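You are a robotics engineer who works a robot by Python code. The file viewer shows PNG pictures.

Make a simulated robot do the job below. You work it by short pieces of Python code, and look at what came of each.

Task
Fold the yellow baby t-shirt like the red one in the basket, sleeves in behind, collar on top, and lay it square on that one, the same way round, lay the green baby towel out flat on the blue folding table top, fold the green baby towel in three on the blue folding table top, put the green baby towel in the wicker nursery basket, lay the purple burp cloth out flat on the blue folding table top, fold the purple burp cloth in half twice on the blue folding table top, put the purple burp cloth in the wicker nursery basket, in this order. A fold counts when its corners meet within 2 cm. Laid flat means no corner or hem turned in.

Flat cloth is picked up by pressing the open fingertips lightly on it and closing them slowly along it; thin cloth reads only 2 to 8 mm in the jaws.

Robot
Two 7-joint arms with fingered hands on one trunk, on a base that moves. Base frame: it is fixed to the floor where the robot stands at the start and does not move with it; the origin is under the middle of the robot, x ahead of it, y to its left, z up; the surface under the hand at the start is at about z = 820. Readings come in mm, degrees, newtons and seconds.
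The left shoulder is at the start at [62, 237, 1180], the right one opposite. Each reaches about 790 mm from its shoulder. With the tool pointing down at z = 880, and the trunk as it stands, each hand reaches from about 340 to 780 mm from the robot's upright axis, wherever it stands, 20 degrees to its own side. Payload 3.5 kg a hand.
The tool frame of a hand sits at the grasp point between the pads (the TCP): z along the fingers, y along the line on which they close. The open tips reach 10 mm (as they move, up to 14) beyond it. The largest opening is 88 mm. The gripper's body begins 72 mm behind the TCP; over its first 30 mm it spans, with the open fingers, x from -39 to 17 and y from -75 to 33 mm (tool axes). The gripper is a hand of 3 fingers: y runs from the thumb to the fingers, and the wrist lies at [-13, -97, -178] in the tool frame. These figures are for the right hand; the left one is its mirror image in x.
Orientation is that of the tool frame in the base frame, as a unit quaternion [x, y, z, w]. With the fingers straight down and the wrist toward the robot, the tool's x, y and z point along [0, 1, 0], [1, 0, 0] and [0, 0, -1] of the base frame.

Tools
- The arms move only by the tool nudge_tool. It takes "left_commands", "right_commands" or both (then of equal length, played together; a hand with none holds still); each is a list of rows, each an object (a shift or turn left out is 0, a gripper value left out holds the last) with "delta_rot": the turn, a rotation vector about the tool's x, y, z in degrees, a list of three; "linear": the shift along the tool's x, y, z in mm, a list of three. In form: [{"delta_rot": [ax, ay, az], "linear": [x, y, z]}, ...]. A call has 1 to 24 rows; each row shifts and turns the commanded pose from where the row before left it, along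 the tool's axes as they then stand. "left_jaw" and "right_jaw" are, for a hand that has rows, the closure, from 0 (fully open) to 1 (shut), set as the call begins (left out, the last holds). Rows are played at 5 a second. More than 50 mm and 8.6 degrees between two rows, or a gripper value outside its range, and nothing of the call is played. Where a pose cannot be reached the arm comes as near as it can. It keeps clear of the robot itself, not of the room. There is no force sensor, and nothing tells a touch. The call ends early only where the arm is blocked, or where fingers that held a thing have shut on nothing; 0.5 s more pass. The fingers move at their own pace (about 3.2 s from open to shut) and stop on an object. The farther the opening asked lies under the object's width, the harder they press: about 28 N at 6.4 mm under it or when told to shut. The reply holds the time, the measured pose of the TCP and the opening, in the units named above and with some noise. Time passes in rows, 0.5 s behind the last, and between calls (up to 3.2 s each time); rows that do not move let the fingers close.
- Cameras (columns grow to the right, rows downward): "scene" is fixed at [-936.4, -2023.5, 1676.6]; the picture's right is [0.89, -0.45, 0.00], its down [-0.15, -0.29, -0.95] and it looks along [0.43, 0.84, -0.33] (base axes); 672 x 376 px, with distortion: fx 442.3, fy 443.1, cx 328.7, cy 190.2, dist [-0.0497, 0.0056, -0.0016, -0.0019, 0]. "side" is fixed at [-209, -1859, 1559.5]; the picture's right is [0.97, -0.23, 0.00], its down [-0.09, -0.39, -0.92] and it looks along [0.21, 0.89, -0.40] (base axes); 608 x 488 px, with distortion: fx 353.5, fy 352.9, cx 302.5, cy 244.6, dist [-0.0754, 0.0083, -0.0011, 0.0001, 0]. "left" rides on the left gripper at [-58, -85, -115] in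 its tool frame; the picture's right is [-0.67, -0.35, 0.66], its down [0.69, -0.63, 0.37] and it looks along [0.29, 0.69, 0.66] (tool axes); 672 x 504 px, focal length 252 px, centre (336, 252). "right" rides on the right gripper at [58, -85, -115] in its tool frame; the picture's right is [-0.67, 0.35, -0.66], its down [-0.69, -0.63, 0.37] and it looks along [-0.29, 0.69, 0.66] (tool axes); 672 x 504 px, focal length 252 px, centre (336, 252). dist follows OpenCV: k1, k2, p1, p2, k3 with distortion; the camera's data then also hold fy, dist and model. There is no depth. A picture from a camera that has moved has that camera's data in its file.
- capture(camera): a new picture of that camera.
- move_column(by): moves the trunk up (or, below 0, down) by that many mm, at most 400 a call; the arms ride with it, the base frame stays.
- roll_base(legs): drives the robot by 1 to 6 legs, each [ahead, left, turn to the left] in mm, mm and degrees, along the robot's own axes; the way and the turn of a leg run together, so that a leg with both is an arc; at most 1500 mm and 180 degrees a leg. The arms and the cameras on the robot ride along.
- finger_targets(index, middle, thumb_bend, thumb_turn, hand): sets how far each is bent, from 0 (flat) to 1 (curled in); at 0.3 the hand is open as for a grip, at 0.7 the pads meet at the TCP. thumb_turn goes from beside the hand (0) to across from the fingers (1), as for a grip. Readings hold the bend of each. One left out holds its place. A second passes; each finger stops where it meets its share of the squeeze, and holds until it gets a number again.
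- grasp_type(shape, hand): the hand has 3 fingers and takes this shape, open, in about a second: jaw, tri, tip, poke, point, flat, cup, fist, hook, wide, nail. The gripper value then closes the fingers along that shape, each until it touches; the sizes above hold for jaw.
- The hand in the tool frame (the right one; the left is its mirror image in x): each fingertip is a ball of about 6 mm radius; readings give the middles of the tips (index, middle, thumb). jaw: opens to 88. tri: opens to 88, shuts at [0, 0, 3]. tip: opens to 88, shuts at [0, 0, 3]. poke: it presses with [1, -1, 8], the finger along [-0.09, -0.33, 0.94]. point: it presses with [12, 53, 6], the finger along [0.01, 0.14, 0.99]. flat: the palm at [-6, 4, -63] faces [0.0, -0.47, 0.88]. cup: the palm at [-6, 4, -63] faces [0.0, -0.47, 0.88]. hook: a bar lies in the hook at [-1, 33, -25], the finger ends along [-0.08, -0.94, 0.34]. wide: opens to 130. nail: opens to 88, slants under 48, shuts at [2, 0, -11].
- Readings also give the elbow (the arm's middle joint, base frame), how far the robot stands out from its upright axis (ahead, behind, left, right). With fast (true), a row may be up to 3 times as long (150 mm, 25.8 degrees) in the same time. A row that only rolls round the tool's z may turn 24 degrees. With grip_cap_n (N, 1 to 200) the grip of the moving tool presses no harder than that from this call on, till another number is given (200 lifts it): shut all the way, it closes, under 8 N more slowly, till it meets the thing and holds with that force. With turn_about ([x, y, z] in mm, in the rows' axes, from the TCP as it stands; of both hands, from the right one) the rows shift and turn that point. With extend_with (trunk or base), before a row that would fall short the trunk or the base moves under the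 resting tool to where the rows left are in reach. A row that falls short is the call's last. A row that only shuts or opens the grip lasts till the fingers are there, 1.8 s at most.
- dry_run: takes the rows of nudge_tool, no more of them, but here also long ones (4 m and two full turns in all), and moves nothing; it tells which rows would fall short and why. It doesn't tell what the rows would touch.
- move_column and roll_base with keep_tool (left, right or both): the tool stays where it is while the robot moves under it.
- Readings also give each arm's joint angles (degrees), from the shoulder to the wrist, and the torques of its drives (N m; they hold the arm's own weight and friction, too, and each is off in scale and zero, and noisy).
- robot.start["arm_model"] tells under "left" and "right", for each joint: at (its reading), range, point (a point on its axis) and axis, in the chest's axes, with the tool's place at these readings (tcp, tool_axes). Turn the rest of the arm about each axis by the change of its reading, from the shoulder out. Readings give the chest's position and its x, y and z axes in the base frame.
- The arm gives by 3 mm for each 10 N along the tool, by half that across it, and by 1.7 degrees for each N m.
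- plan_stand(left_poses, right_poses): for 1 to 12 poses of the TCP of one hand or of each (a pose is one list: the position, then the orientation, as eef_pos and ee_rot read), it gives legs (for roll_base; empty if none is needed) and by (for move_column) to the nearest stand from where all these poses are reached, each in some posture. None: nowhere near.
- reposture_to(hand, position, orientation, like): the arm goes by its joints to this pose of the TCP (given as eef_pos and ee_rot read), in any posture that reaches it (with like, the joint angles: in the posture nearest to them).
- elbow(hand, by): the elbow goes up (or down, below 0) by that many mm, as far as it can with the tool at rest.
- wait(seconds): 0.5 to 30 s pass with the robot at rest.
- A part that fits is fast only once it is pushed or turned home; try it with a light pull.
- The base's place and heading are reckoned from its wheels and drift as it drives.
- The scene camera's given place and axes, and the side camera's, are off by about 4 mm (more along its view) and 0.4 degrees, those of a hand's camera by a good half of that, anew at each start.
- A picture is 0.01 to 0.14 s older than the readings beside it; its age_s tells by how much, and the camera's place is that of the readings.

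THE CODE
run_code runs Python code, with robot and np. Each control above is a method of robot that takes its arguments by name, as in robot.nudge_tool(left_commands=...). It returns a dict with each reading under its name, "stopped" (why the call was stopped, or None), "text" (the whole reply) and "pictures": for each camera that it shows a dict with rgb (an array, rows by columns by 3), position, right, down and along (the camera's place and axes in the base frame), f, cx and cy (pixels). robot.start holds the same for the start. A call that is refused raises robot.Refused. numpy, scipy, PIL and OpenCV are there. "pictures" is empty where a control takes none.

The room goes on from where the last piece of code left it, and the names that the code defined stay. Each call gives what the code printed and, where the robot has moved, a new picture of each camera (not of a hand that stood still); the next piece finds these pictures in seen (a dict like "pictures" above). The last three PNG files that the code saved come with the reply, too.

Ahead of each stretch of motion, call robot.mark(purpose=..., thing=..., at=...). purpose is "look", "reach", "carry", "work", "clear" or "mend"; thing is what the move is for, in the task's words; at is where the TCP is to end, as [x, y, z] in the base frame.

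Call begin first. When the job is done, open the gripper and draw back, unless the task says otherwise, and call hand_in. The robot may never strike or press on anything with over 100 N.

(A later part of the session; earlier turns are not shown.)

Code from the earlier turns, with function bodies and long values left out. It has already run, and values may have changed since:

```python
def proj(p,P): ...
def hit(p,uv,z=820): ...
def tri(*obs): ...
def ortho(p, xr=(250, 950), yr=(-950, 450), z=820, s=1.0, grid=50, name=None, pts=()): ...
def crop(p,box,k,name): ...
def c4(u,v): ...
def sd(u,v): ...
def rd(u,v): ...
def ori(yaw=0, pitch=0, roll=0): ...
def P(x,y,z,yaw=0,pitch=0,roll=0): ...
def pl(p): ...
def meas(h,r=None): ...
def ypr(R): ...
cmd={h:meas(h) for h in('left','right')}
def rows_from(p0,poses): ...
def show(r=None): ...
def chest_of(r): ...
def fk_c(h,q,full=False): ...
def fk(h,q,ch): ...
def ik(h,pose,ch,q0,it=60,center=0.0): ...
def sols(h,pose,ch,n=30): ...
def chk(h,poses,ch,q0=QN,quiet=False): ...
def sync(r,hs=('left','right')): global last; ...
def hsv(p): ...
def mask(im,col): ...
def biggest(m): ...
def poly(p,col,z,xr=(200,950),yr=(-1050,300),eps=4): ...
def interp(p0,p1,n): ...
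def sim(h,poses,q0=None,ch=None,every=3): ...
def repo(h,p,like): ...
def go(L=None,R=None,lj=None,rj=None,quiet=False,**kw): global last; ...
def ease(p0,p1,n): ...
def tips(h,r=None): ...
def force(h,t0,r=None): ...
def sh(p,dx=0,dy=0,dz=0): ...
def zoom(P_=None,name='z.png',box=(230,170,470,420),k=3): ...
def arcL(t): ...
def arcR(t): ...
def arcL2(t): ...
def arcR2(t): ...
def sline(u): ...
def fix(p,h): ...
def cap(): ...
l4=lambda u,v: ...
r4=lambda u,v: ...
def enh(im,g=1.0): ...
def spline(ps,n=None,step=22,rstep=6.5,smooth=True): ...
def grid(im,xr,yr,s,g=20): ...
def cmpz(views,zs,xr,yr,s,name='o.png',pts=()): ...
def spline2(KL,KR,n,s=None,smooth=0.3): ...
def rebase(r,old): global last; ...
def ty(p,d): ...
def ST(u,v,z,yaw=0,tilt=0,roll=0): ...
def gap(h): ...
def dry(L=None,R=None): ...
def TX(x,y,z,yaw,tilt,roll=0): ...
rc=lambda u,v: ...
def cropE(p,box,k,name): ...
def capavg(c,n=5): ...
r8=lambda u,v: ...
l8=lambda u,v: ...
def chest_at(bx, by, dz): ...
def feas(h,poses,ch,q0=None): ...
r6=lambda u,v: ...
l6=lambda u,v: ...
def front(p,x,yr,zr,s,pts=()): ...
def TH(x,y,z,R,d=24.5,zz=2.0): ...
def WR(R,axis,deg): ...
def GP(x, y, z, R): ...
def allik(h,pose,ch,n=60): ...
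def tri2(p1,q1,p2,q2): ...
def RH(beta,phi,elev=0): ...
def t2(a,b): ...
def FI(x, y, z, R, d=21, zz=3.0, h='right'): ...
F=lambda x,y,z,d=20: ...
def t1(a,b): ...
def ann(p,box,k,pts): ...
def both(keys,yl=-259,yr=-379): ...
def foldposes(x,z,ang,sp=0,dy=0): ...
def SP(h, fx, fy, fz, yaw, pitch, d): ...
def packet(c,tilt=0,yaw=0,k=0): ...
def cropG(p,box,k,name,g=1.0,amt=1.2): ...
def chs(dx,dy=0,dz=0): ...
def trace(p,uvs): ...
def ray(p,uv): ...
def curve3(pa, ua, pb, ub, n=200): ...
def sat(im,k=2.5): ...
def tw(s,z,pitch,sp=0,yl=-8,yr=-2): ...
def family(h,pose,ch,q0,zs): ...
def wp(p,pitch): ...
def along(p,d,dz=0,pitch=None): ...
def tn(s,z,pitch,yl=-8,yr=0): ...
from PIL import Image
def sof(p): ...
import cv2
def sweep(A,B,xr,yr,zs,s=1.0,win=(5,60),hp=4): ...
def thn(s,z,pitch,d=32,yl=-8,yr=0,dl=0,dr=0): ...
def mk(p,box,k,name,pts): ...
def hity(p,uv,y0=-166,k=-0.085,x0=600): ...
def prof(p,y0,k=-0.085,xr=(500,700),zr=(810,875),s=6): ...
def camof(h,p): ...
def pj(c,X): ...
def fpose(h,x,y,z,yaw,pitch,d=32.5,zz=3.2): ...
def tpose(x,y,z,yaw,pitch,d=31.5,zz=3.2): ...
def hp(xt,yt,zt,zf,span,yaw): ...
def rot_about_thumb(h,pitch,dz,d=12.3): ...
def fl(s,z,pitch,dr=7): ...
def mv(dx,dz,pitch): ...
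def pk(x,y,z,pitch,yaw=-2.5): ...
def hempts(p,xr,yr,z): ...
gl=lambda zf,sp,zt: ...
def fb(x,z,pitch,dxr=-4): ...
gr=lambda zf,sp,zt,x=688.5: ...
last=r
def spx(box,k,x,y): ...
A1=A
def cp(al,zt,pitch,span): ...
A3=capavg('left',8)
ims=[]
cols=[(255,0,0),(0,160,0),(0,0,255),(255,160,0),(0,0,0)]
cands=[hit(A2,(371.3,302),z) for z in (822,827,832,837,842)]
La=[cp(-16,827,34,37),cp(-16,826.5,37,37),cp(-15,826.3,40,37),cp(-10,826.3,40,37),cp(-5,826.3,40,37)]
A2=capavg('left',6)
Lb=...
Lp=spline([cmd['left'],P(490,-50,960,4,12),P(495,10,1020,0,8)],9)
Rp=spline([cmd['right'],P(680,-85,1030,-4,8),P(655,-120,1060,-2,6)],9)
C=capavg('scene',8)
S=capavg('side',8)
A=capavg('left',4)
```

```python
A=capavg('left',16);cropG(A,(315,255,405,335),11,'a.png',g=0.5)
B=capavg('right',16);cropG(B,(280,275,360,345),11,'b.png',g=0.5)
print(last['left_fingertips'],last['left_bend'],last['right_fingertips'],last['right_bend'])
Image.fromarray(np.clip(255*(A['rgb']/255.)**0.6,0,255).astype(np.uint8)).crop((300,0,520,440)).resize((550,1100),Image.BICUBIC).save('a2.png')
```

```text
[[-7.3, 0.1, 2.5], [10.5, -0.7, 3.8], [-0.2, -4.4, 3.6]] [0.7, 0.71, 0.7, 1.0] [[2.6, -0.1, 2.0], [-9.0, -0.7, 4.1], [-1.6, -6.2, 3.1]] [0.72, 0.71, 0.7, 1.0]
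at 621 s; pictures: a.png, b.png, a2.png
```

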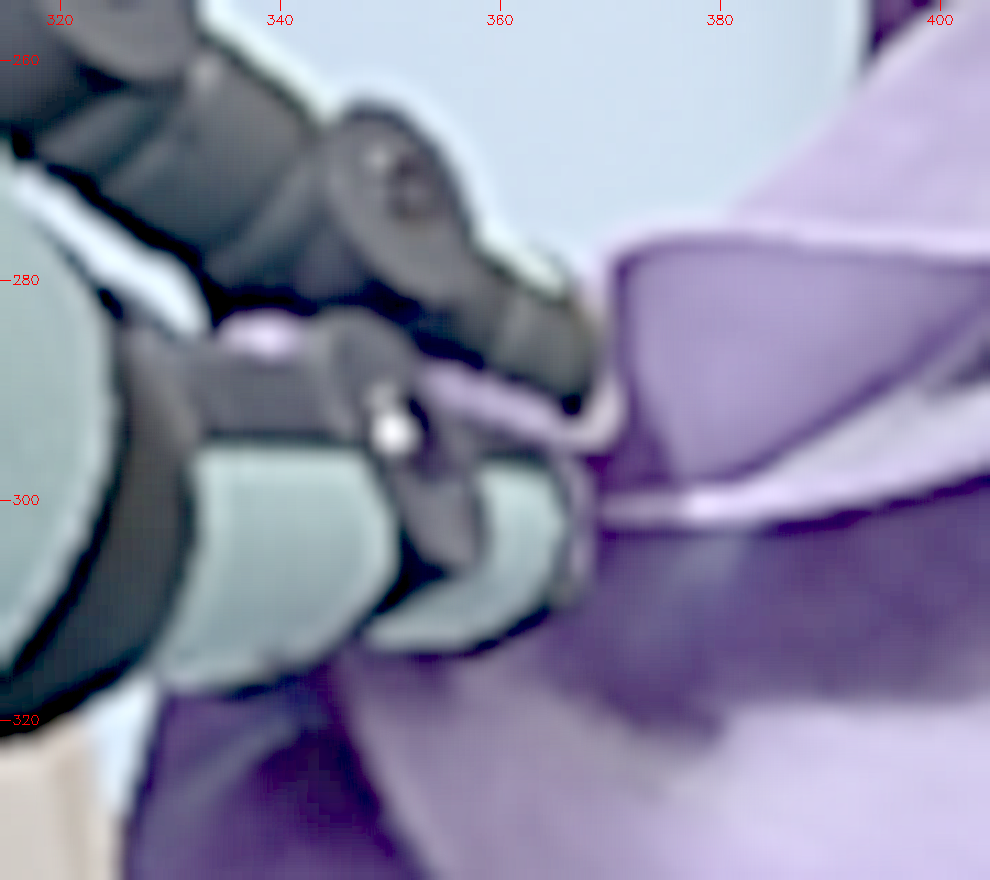

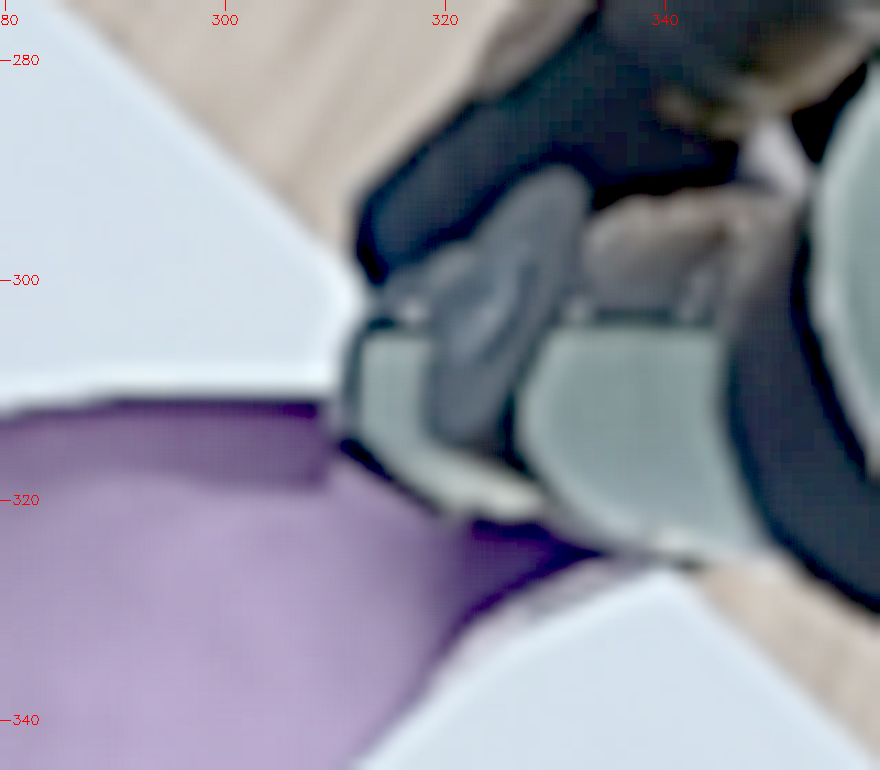

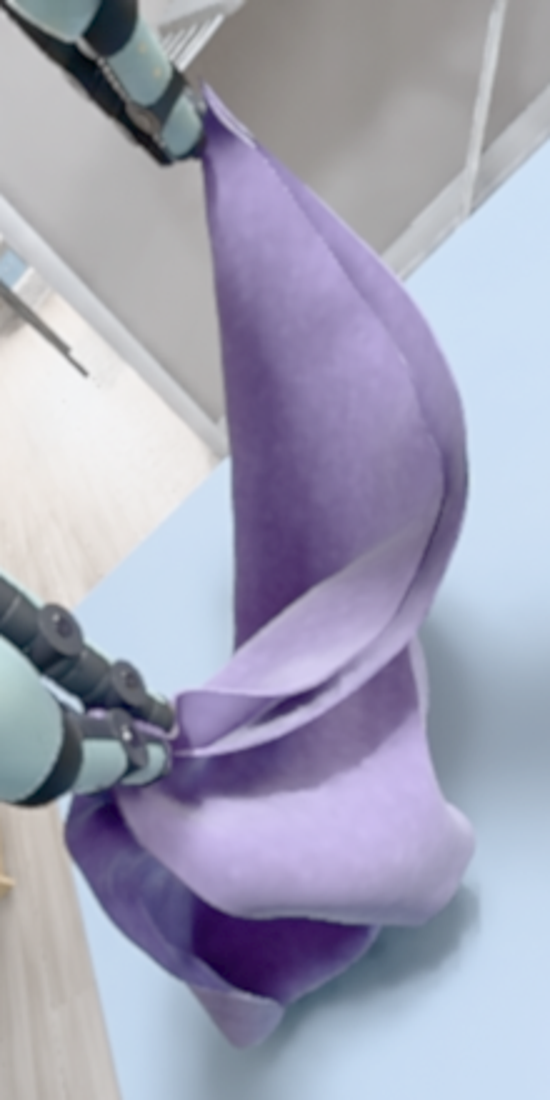

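```python
print(ori(0,0,30).apply([0,0,1]))
sg=-1 if ori(0,0,30).apply([0,0,1])[1]>0 else 1
Lp=spline([cmd['left'],P(540,70,1120,0,6,sg*12),P(590,120,1205,0,4,sg*25)],13)
Rp=spline([cmd['right'],P(625,-150,1135,0,5),P(590,-170,1205,0,4)],13)
sim('left',Lp,every=7);sim('right',Rp,every=7)
r=go(Lp,Rp)
print(gap('left'),gap('right'))
C=capavg('scene',8);S=capavg('side',8)
mk(C,(365,105,465,210),8,'c.png',[]);mk(S,(320,135,420,240),8,'s.png',[])
Image.fromarray(np.hstack([np.array(Image.open('c.png')),np.array(Image.open('s.png'))])).save('cs.png')
A=capavg('left',4);cropG(A,(315,255,405,335),8,'a.png',g=0.5)
```

```text
[ 0.   0.5 -0.9]
   left [ 541.3   71.5 1122.5] [  0.    5.9 -12.4] q [  50.   37.  -35.  109.   65. -102.   91.] e 0 a 0 elb [ 282.  340. 1165.]
   left [ 590.  120. 1205.] [ -0.   4. -25.] q [ 55.  42. -23.  96.  82. -94.  78.] e 0 a 0 elb [ 291.  360. 1204.]
   right [ 623.2 -151.3 1139.1] [0.  4.9 0. ] q [ 96.  48. -94.  87.  80. -65.  92.] e 0 a 0 elb [ 331. -376. 1379.]
   right [ 590. -170. 1205.] [0. 4. 0.] q [103.  56. -93.  96.  89. -71.  91.] e 0 a 0 elb [ 305. -405. 1420.]
t 623.9 stopped None base [17.9, -29.8, 0.3] chest [-1.6, -31.7, 1299.3]
  left [ 589.8  119.2 1206.4] [ -0.3   4.1 -24.9] err [-0.2 -0.8  1.4] w 0.0 q [ 55.  42. -23.  97.  82. -94.  78.] elb [290.0, 361.0, 1206.0]
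  right [ 588.5 -170.4 1206.7] [-0.1  3.9 -0.2] err [-1.5 -0.4  1.7] w 0.0 q [104.  57. -93.  97.  90. -72.  92.] elb [302.0, -408.0, 1424.0]
5.3 5.8
at 625 s; pictures: scene, right, left, side, s.png, cs.png, a.png
```

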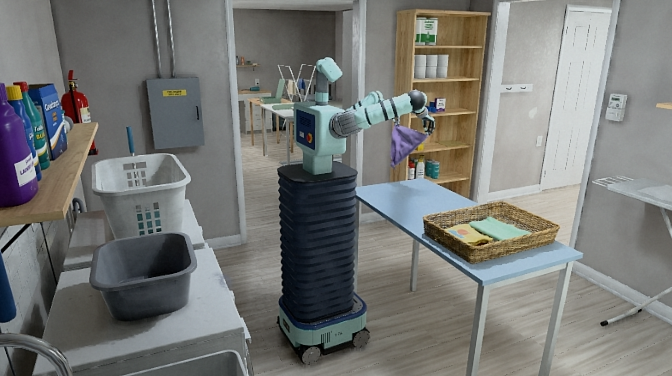

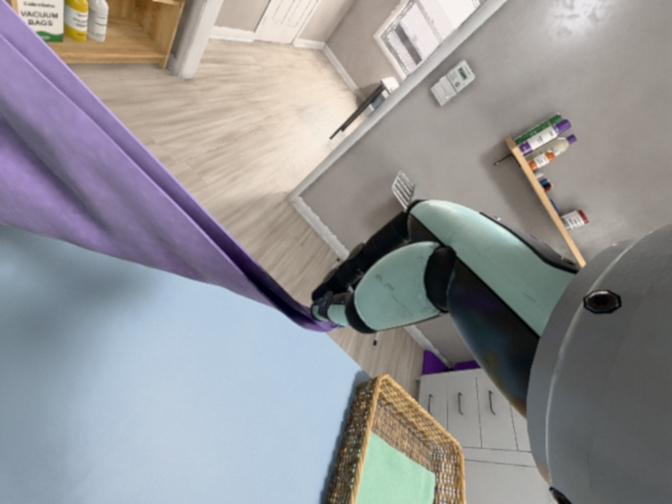

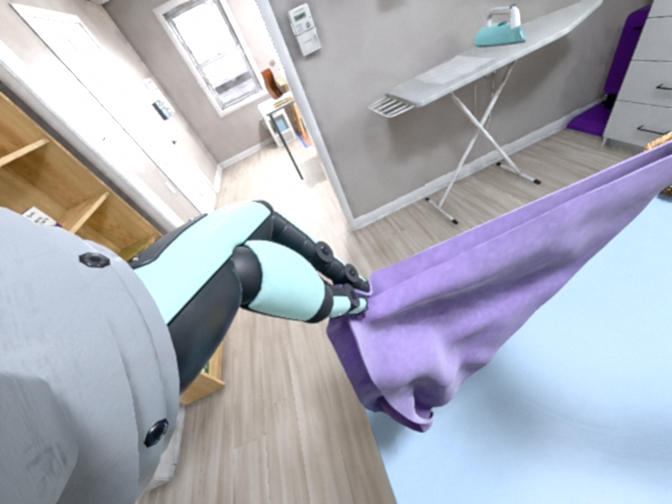

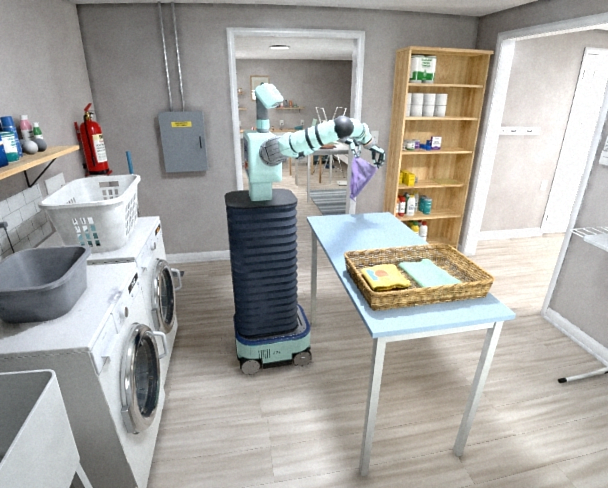

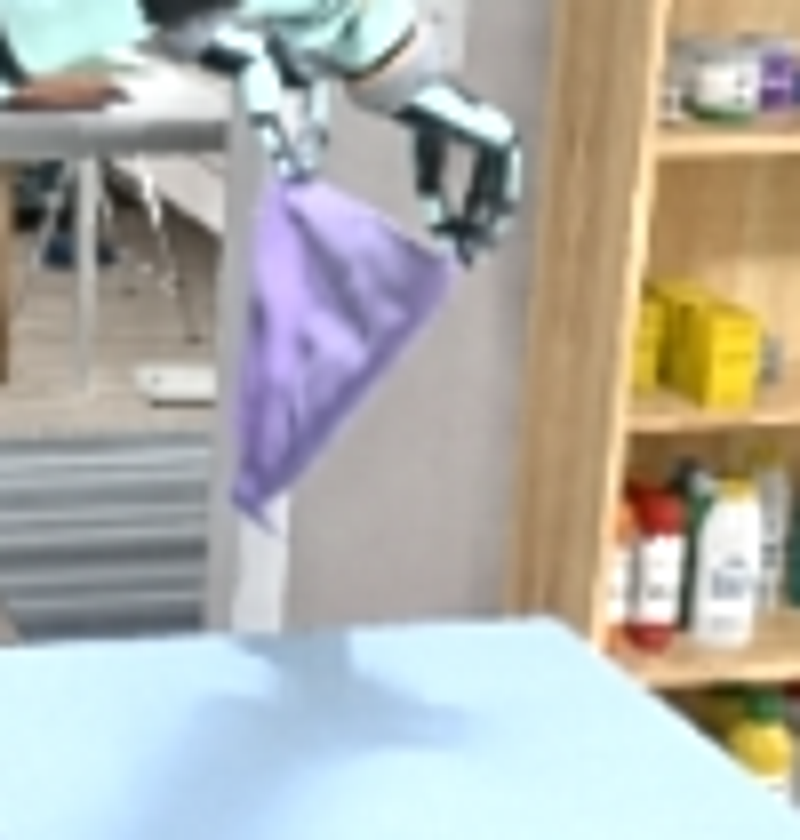

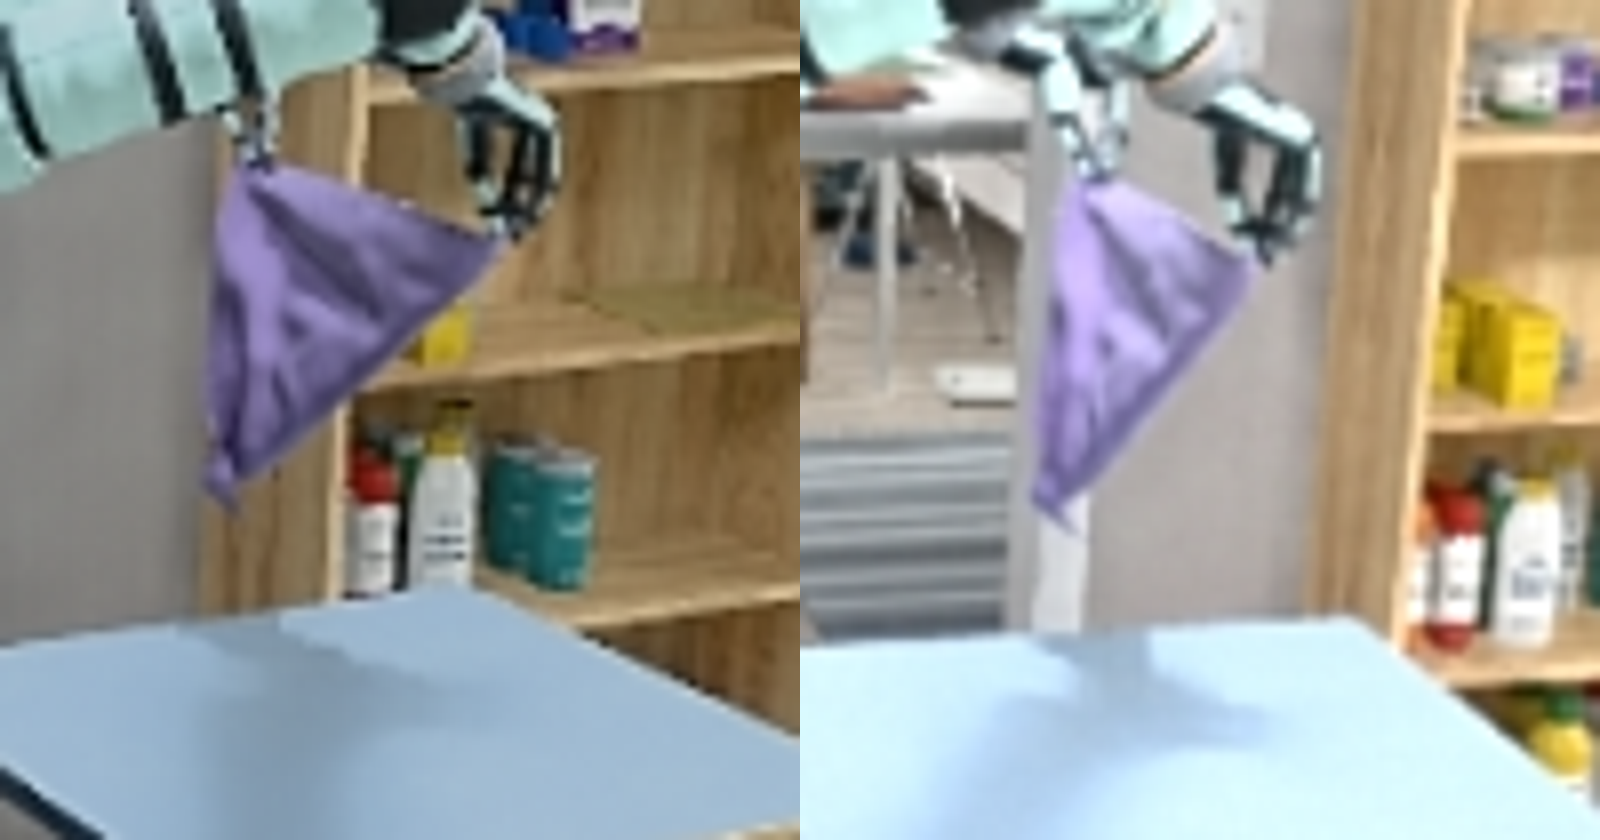

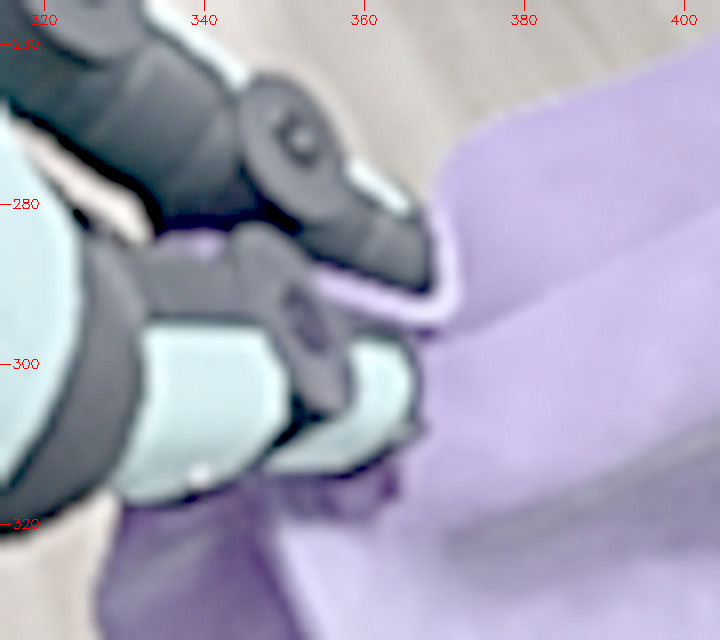

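```python
import inspect
print({k:(v if k not in('pictures','text') else '...') for k,v in last.items()})
S=capavg('side',4); C=capavg('scene',4); A=capavg('left',4); B=capavg('right',4)
from PIL import Image
Image.fromarray(A['rgb'].astype('uint8')).resize((1344,1008)).save('/tmp/a.png')
Image.fromarray(B['rgb'].astype('uint8')).resize((1344,1008)).save('/tmp/b.png')
Image.fromarray(S['rgb'].astype('uint8')).resize((1216,976)).save('/tmp/s.png')
```

```text
{'stopped': None, 'text': '...', 't': 623.9, 'left_eef_pos': [589.8, 119.2, 1206.4], 'left_ee_rot': [0.697, 0.683, -0.128, 0.177], 'left_width': 0.0, 'left_shape': 'jaw', 'left_bend': [0.7, 0.71, 0.7, 1.0], 'left_fingertips': [[-7.3, 0.1, 2.5], [10.5, -0.7, 3.8], [-1.1, -5.6, 2.3]], 'left_joint angles': [54.9, 42.4, -22.6, 97.3, 82.1, -94.0, 78.4], 'left_joint torques': [15.02, 7.4, 5.27, 0.8, -0.25, 0.16, -0.16], 'left_elbow': [290.0, 361.0, 1206.0], 'right_eef_pos': [588.5, -170.4, 1206.7], 'right_ee_rot': [0.707, 0.706, 0.023, 0.025], 'right_width': 0.0, 'right_shape': 'jaw', 'right_bend': [0.72, 0.71, 0.7, 1.0], 'right_fingertips': [[2.6, -0.1, 2.0], [-9.0, -0.7, 4.1], [-1.6, -6.2, 3.1]], 'right_joint angles': [103.9, 56.6, -93.1, 97.1, 90.0, -71.9, 91.9], 'right_joint torques': [13.36, 3.3, 5.75, -2.17, -0.32, -0.27, -0.17], 'right_elbow': [302.0, -408.0, 1424.0], "left joints allow a turn about the tool's z of": [120.0, -100.0], "right joints allow a turn about the tool's z of": [90.0, -120.0], 'trunk travel left (down, up)': [-375.0, 80.0], 'robot x, y, heading': [17.9, -29.8, 0.3], 'stands out': [600.0, 260.0, 470.0, 450.0], 'chest position': [-1.6, -31.7, 1299.3], 'chest axes': [[0.9998, 0.0045, -0.0216], [-0.0045, 1.0, -0.0002], [0.0216, 0.0003, 0.9998]], 'pictures': '...'}
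at 625 s; pictures: a.png, b.png, s.png
```

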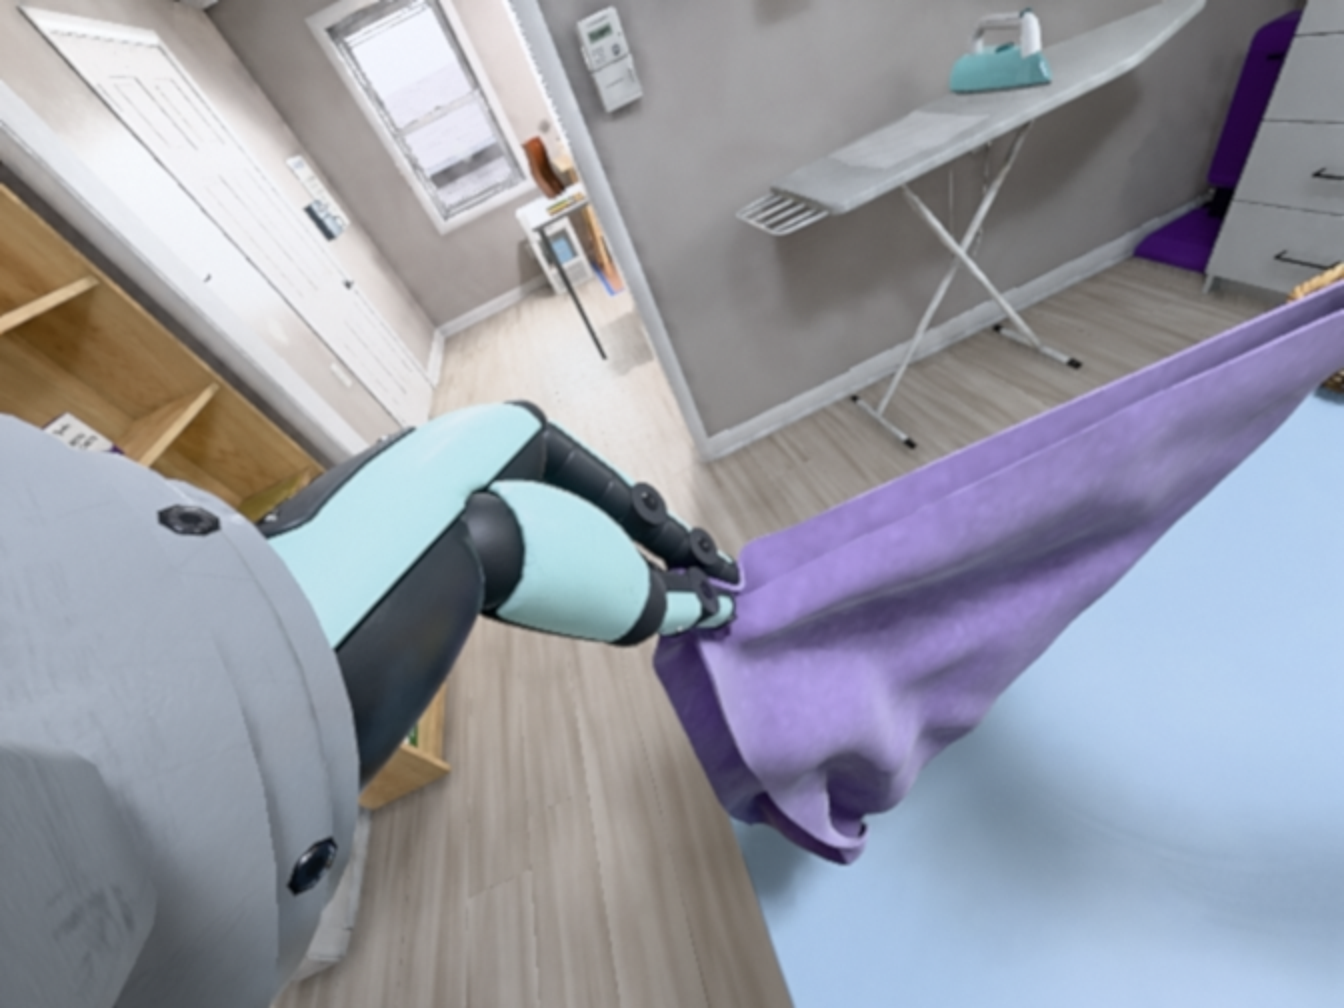

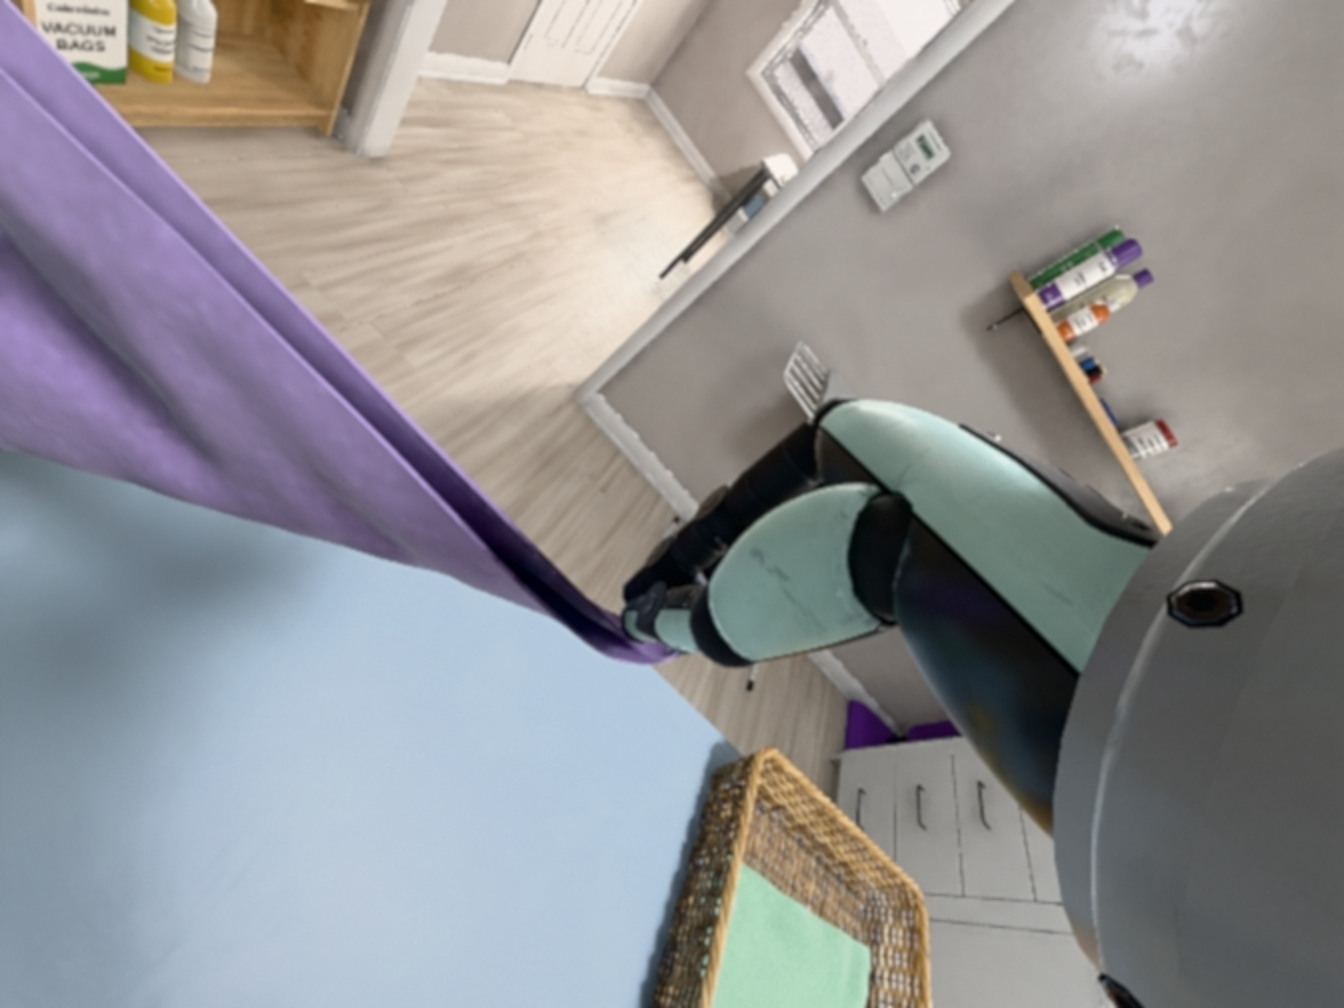

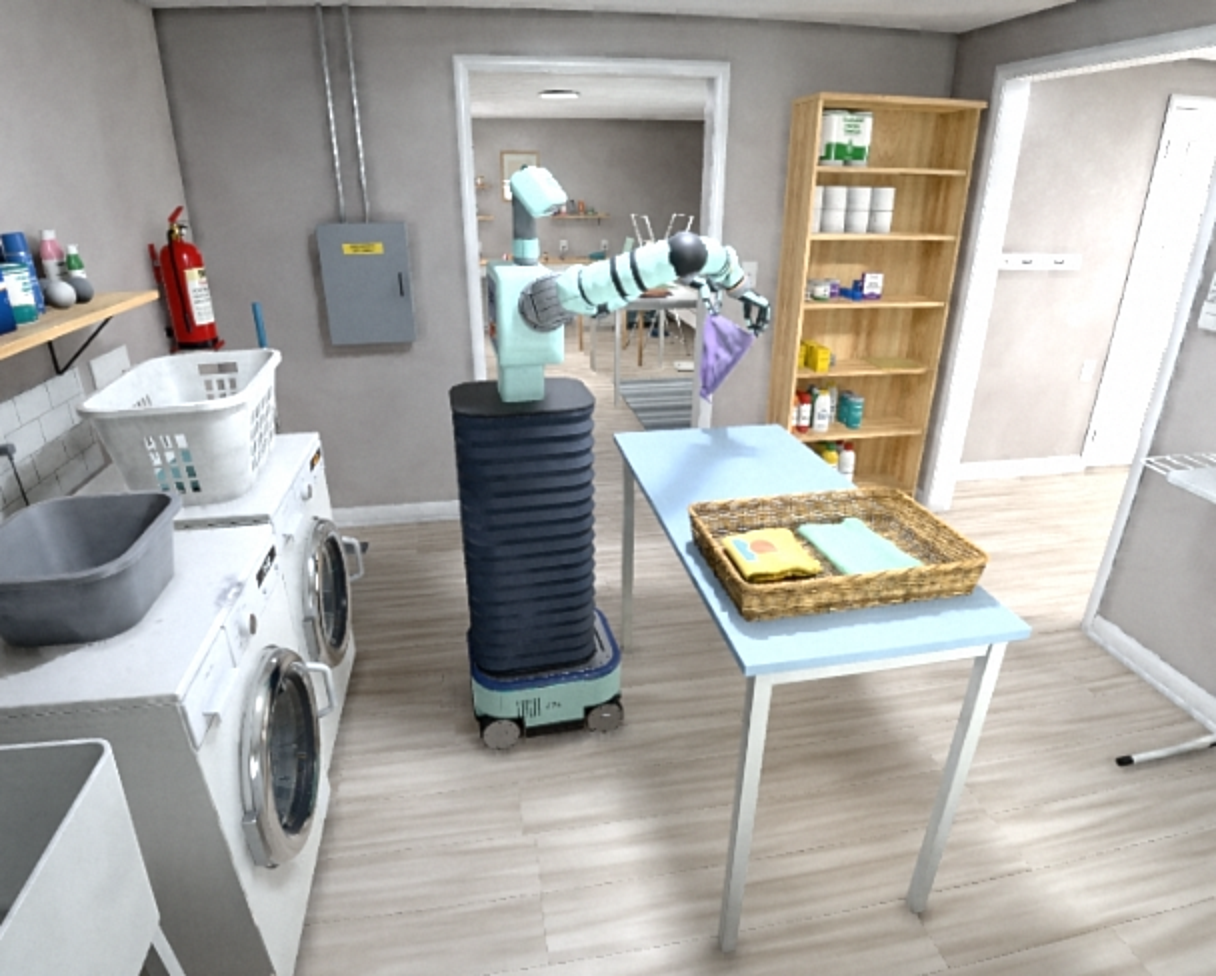

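```python
robot.mark(purpose='work',thing='purple burp cloth: let the extra corner fall',at=[590,119,1206])
r=robot.finger_targets(middle=0.55,hand='left'); last=r
print(r['stopped'],r['left_bend'],r['left_fingertips'])
S=capavg('side',4); C=capavg('scene',4); A=capavg('left',4); B=capavg('right',4)
Image.fromarray(A['rgb'].astype('uint8')).resize((1344,1008)).save('/tmp/a.png')
cropG(S,(300,110,440,250),6,'/tmp/s.png')
```

```text
None [0.71, 0.59, 0.7, 1.0] [[-7.2, -1.4, 2.0], [9.1, 17.3, 4.8], [5.1, 3.2, 0.4]]
at 626 s; pictures: scene, side, a.png, s.png
```

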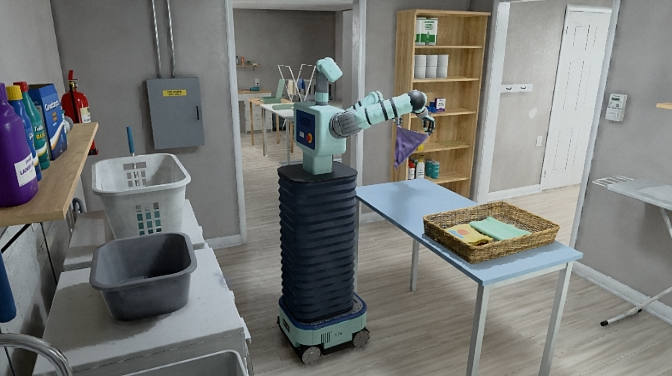

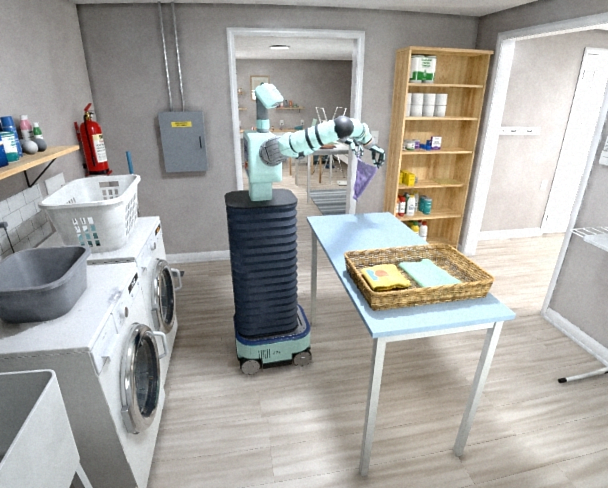

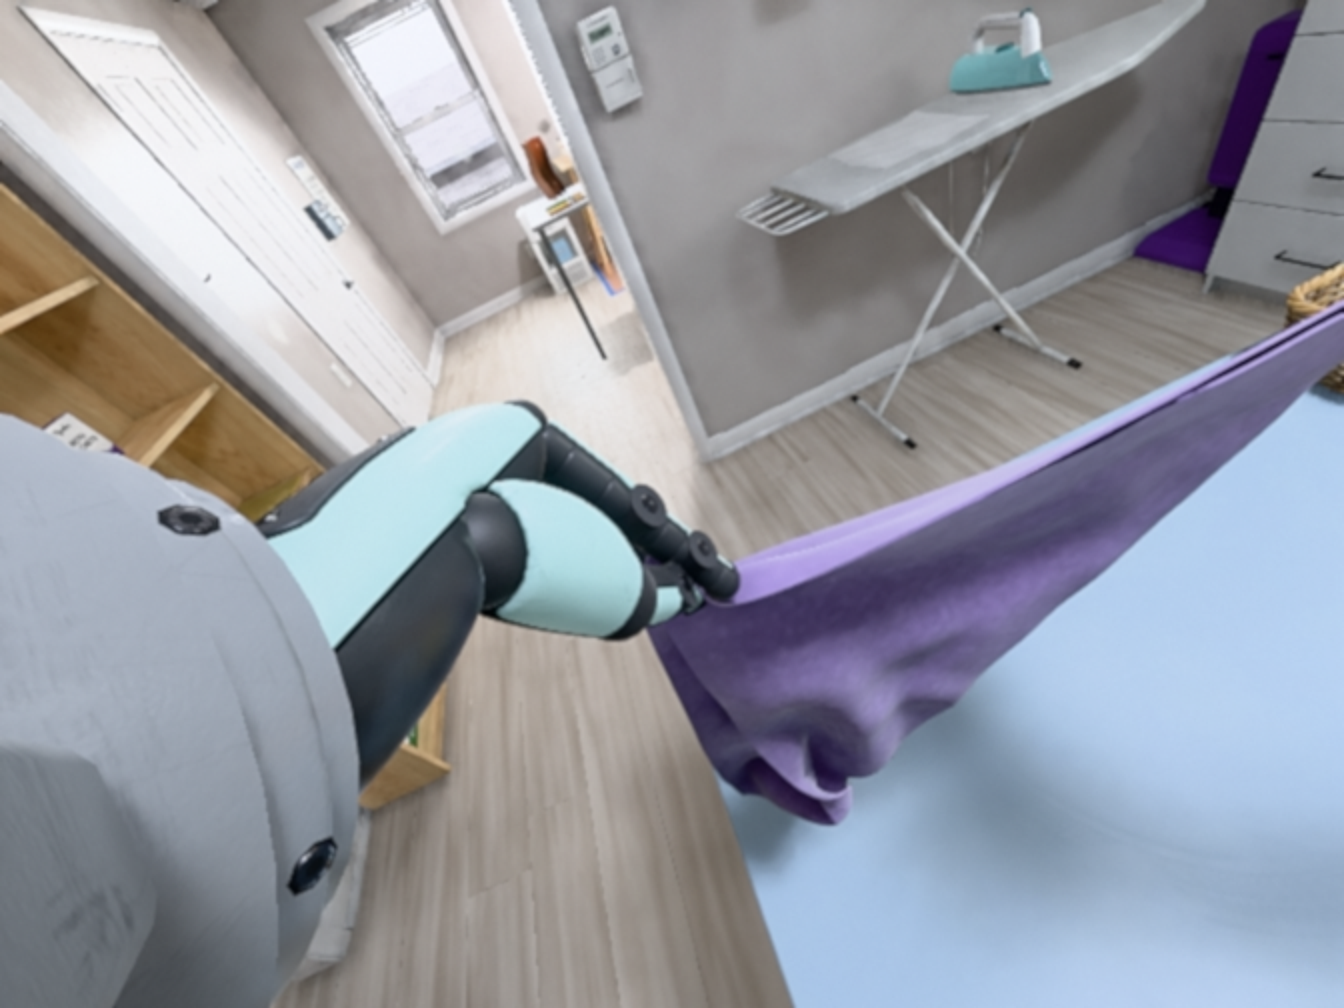

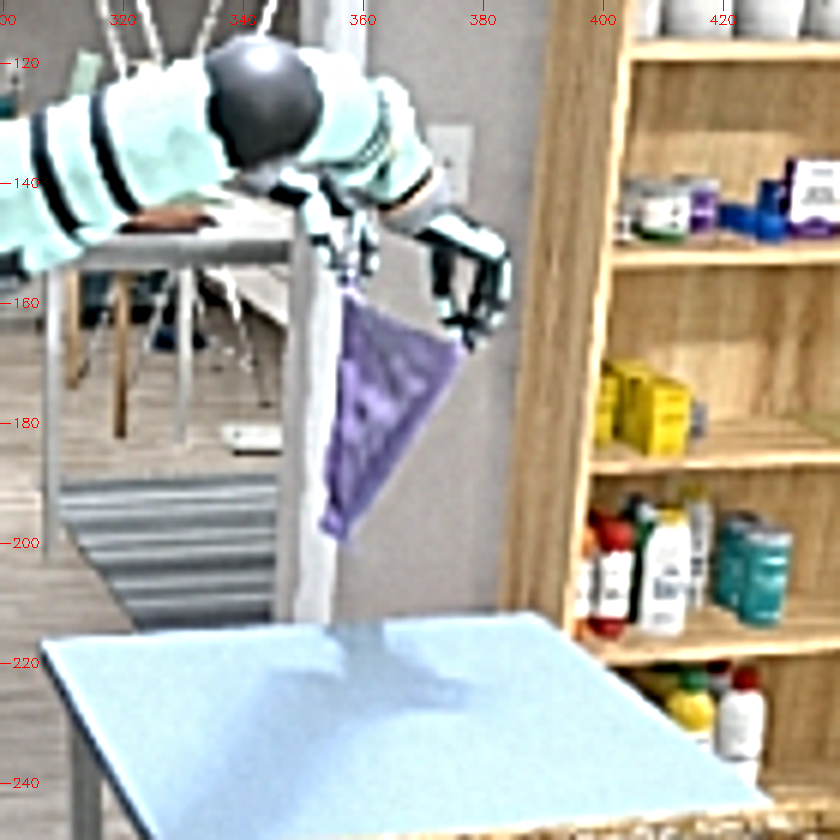

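```python
r=robot.capture(camera='left'); print(r['left_bend'],r['left_fingertips'],r['t'])
A=capavg('left',6); B=capavg('right',6)
cropG(A,(300,240,440,360),8,'/tmp/a.png',g=0.7)
Image.fromarray(B['rgb'].astype('uint8')).resize((1344,1008)).save('/tmp/b.png')
Image.fromarray(A['rgb'].astype('uint8')).resize((1344,1008)).save('/tmp/a2.png')
```

```text
Traceback (most recent call last):
  File "code266", line 1, in <module>
    r=robot.capture(camera='left'); print(r['left_bend'],r['left_fingertips'],r['t'])
                                          ~^^^^^^^^^^^^^
KeyError: 'left_bend'
at 630 s; pictures: none, as the robot has not moved
```

```python
A=capavg('left',6); B=capavg('right',6)
cropG(A,(300,240,440,360),8,'/tmp/a.png',g=0.7)
Image.fromarray(B['rgb'].astype('uint8')).resize((1344,1008)).save('/tmp/b.png')
Image.fromarray(A['rgb'].astype('uint8')).resize((1344,1008)).save('/tmp/a2.png')
```

```text
at 630 s; pictures: a.png, b.png, a2.png
```

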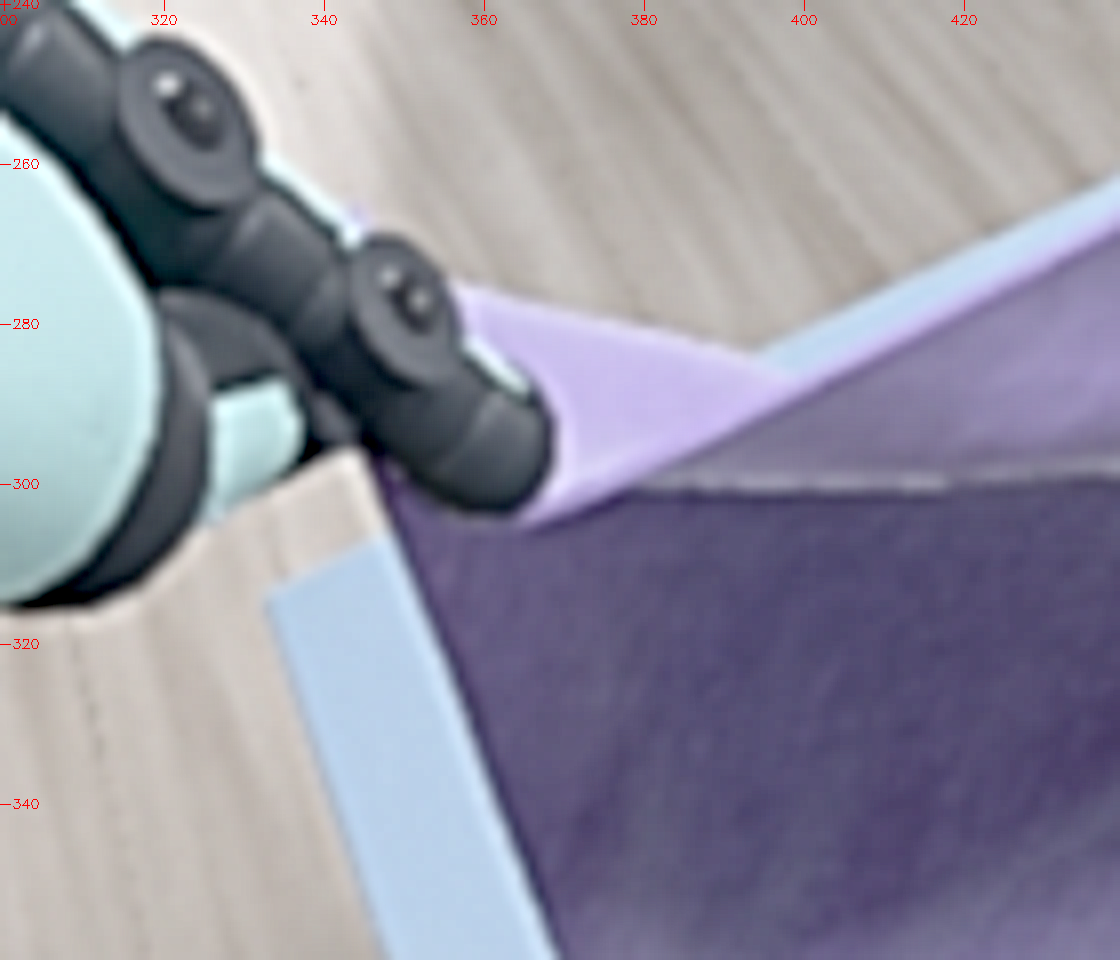

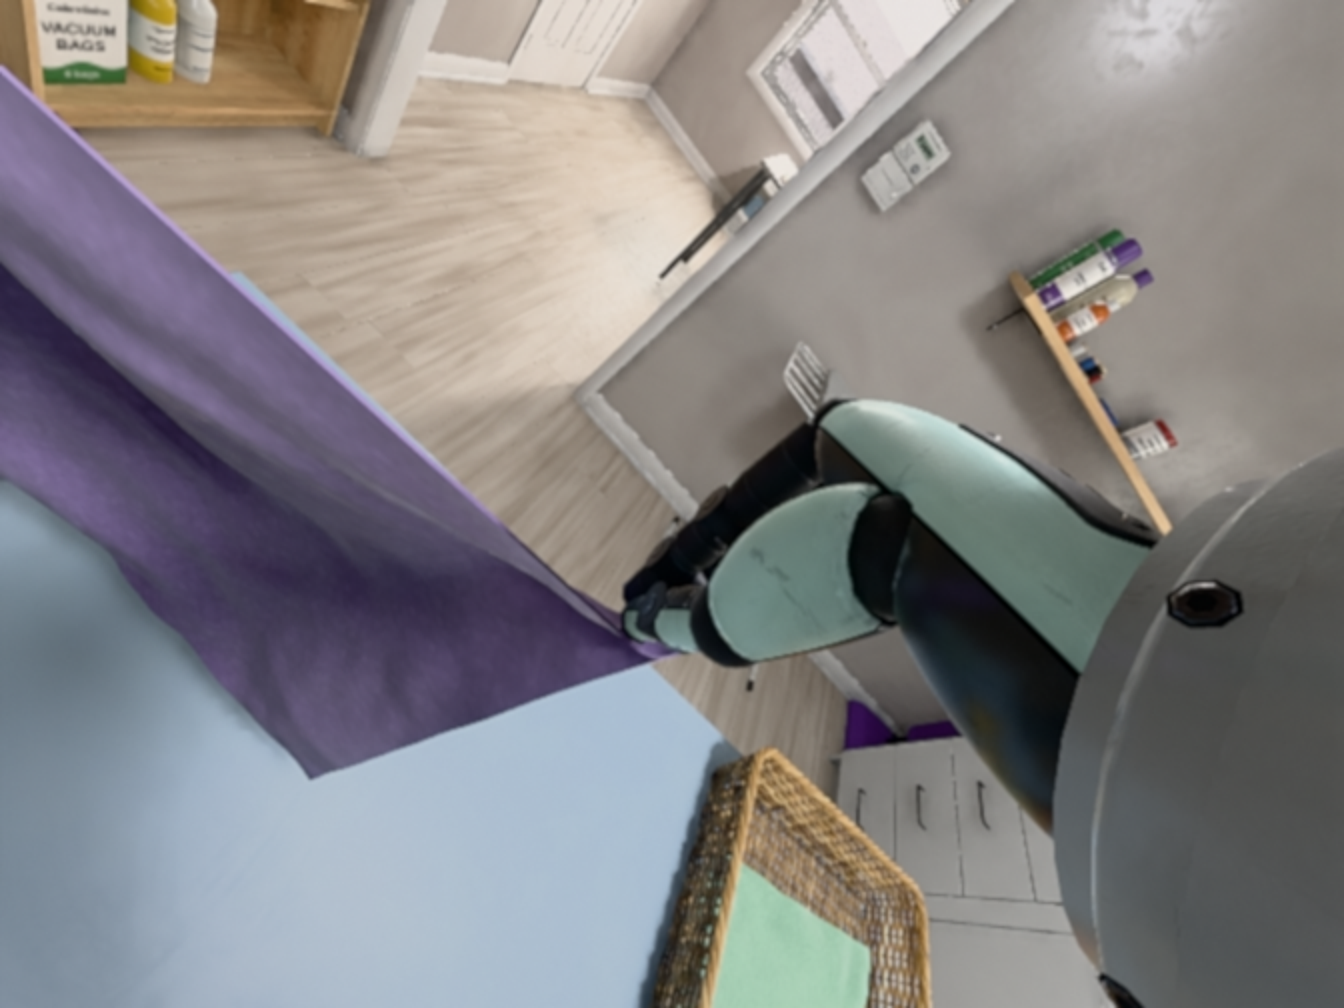

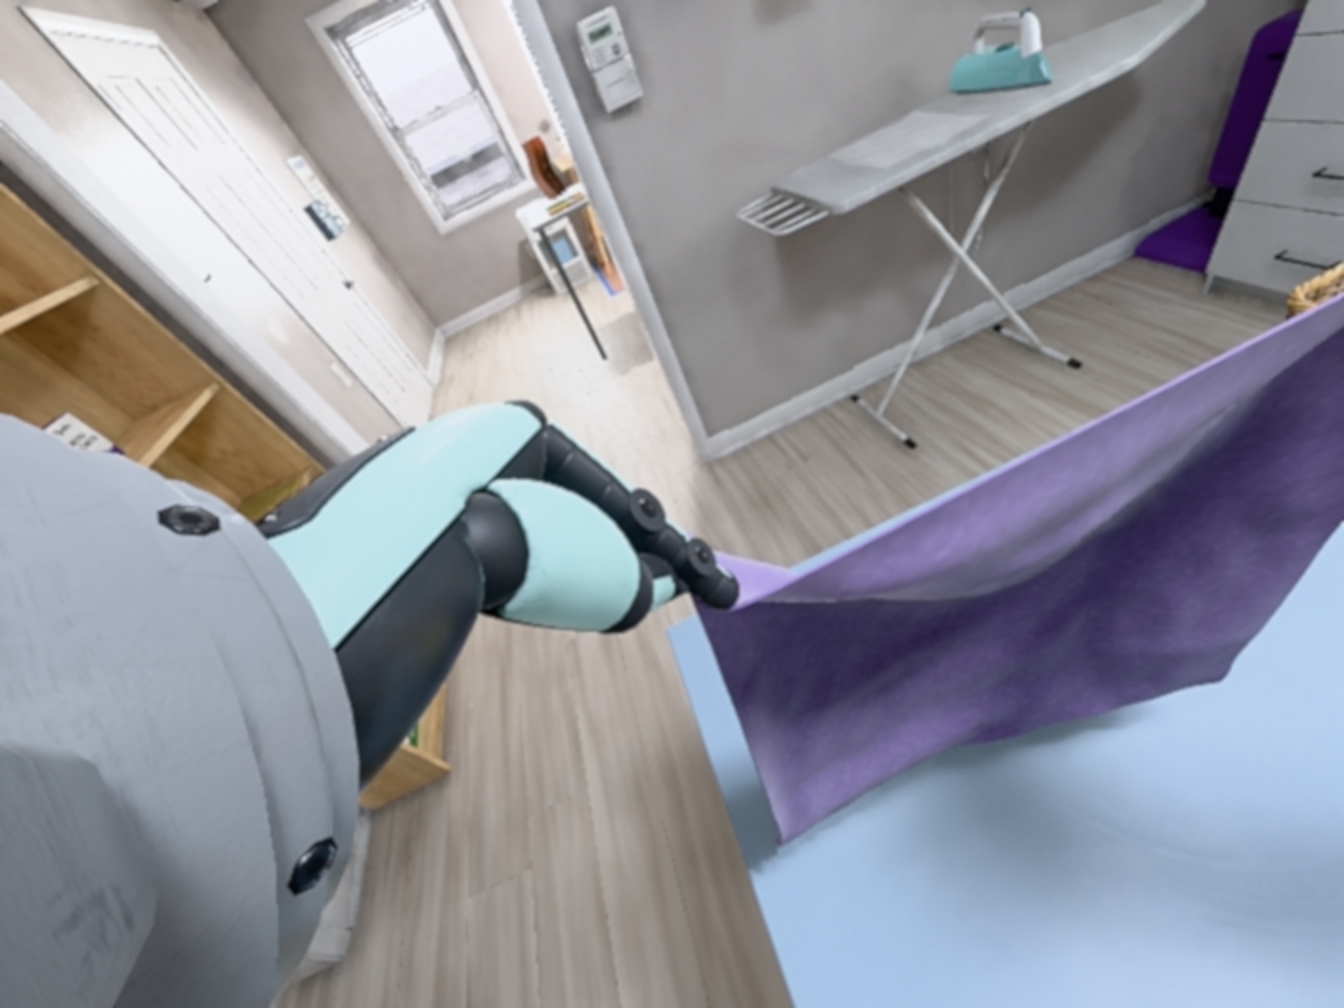

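```python
S=capavg('side',6); C=capavg('scene',6)
cropG(B,(270,260,390,360),9,'/tmp/b.png',g=0.6)
im1=cropG(S,(330,130,410,230),8,None); im2=cropG(C,(375,100,455,200),8,None)
Image.fromarray(np.hstack([im1,im2])).save('/tmp/s.png')
print('right-bottom',tri((A,(612.5,340)),(B,(155.5,389))))
print('left-bottom on x=590', [hit(A,(391,421.5),z) for z in (870,885,900)])
r=robot.wait(seconds=0.5) if False else None
for h in('left','right'):
    t=tips(h); print(h,t.round(1),[np.round(proj(A if h=='left' else B,q),1) for q in t])
Image.fromarray(S['rgb']).resize((1216,976)).save('/tmp/s2.png')
```

```text
right-bottom (array([ 559.2, -170.3,  885.9]), [1.0, 1.0])
left-bottom on x=590 [array([605. , 157.3, 870. ]), array([601.4, 156. , 885. ]), array([597.8, 154.7, 900. ])]
left [[ 588.6  112.2 1207.5]
 [ 608.   125.8 1199.5]
 [ 593.5  124.1 1204.1]] [array([362.4, 292.2]), array([336.1, 288.2]), array([343.8, 298.7])]
right [[ 588.7 -167.9 1204.6]
 [ 588.3 -179.5 1202.5]
 [ 582.7 -172.1 1203.1]] [array([321.1, 297.1]), array([331.5, 310.5]), array([320.8, 309.7])]
at 630 s; pictures: b.png, s.png, s2.png
```

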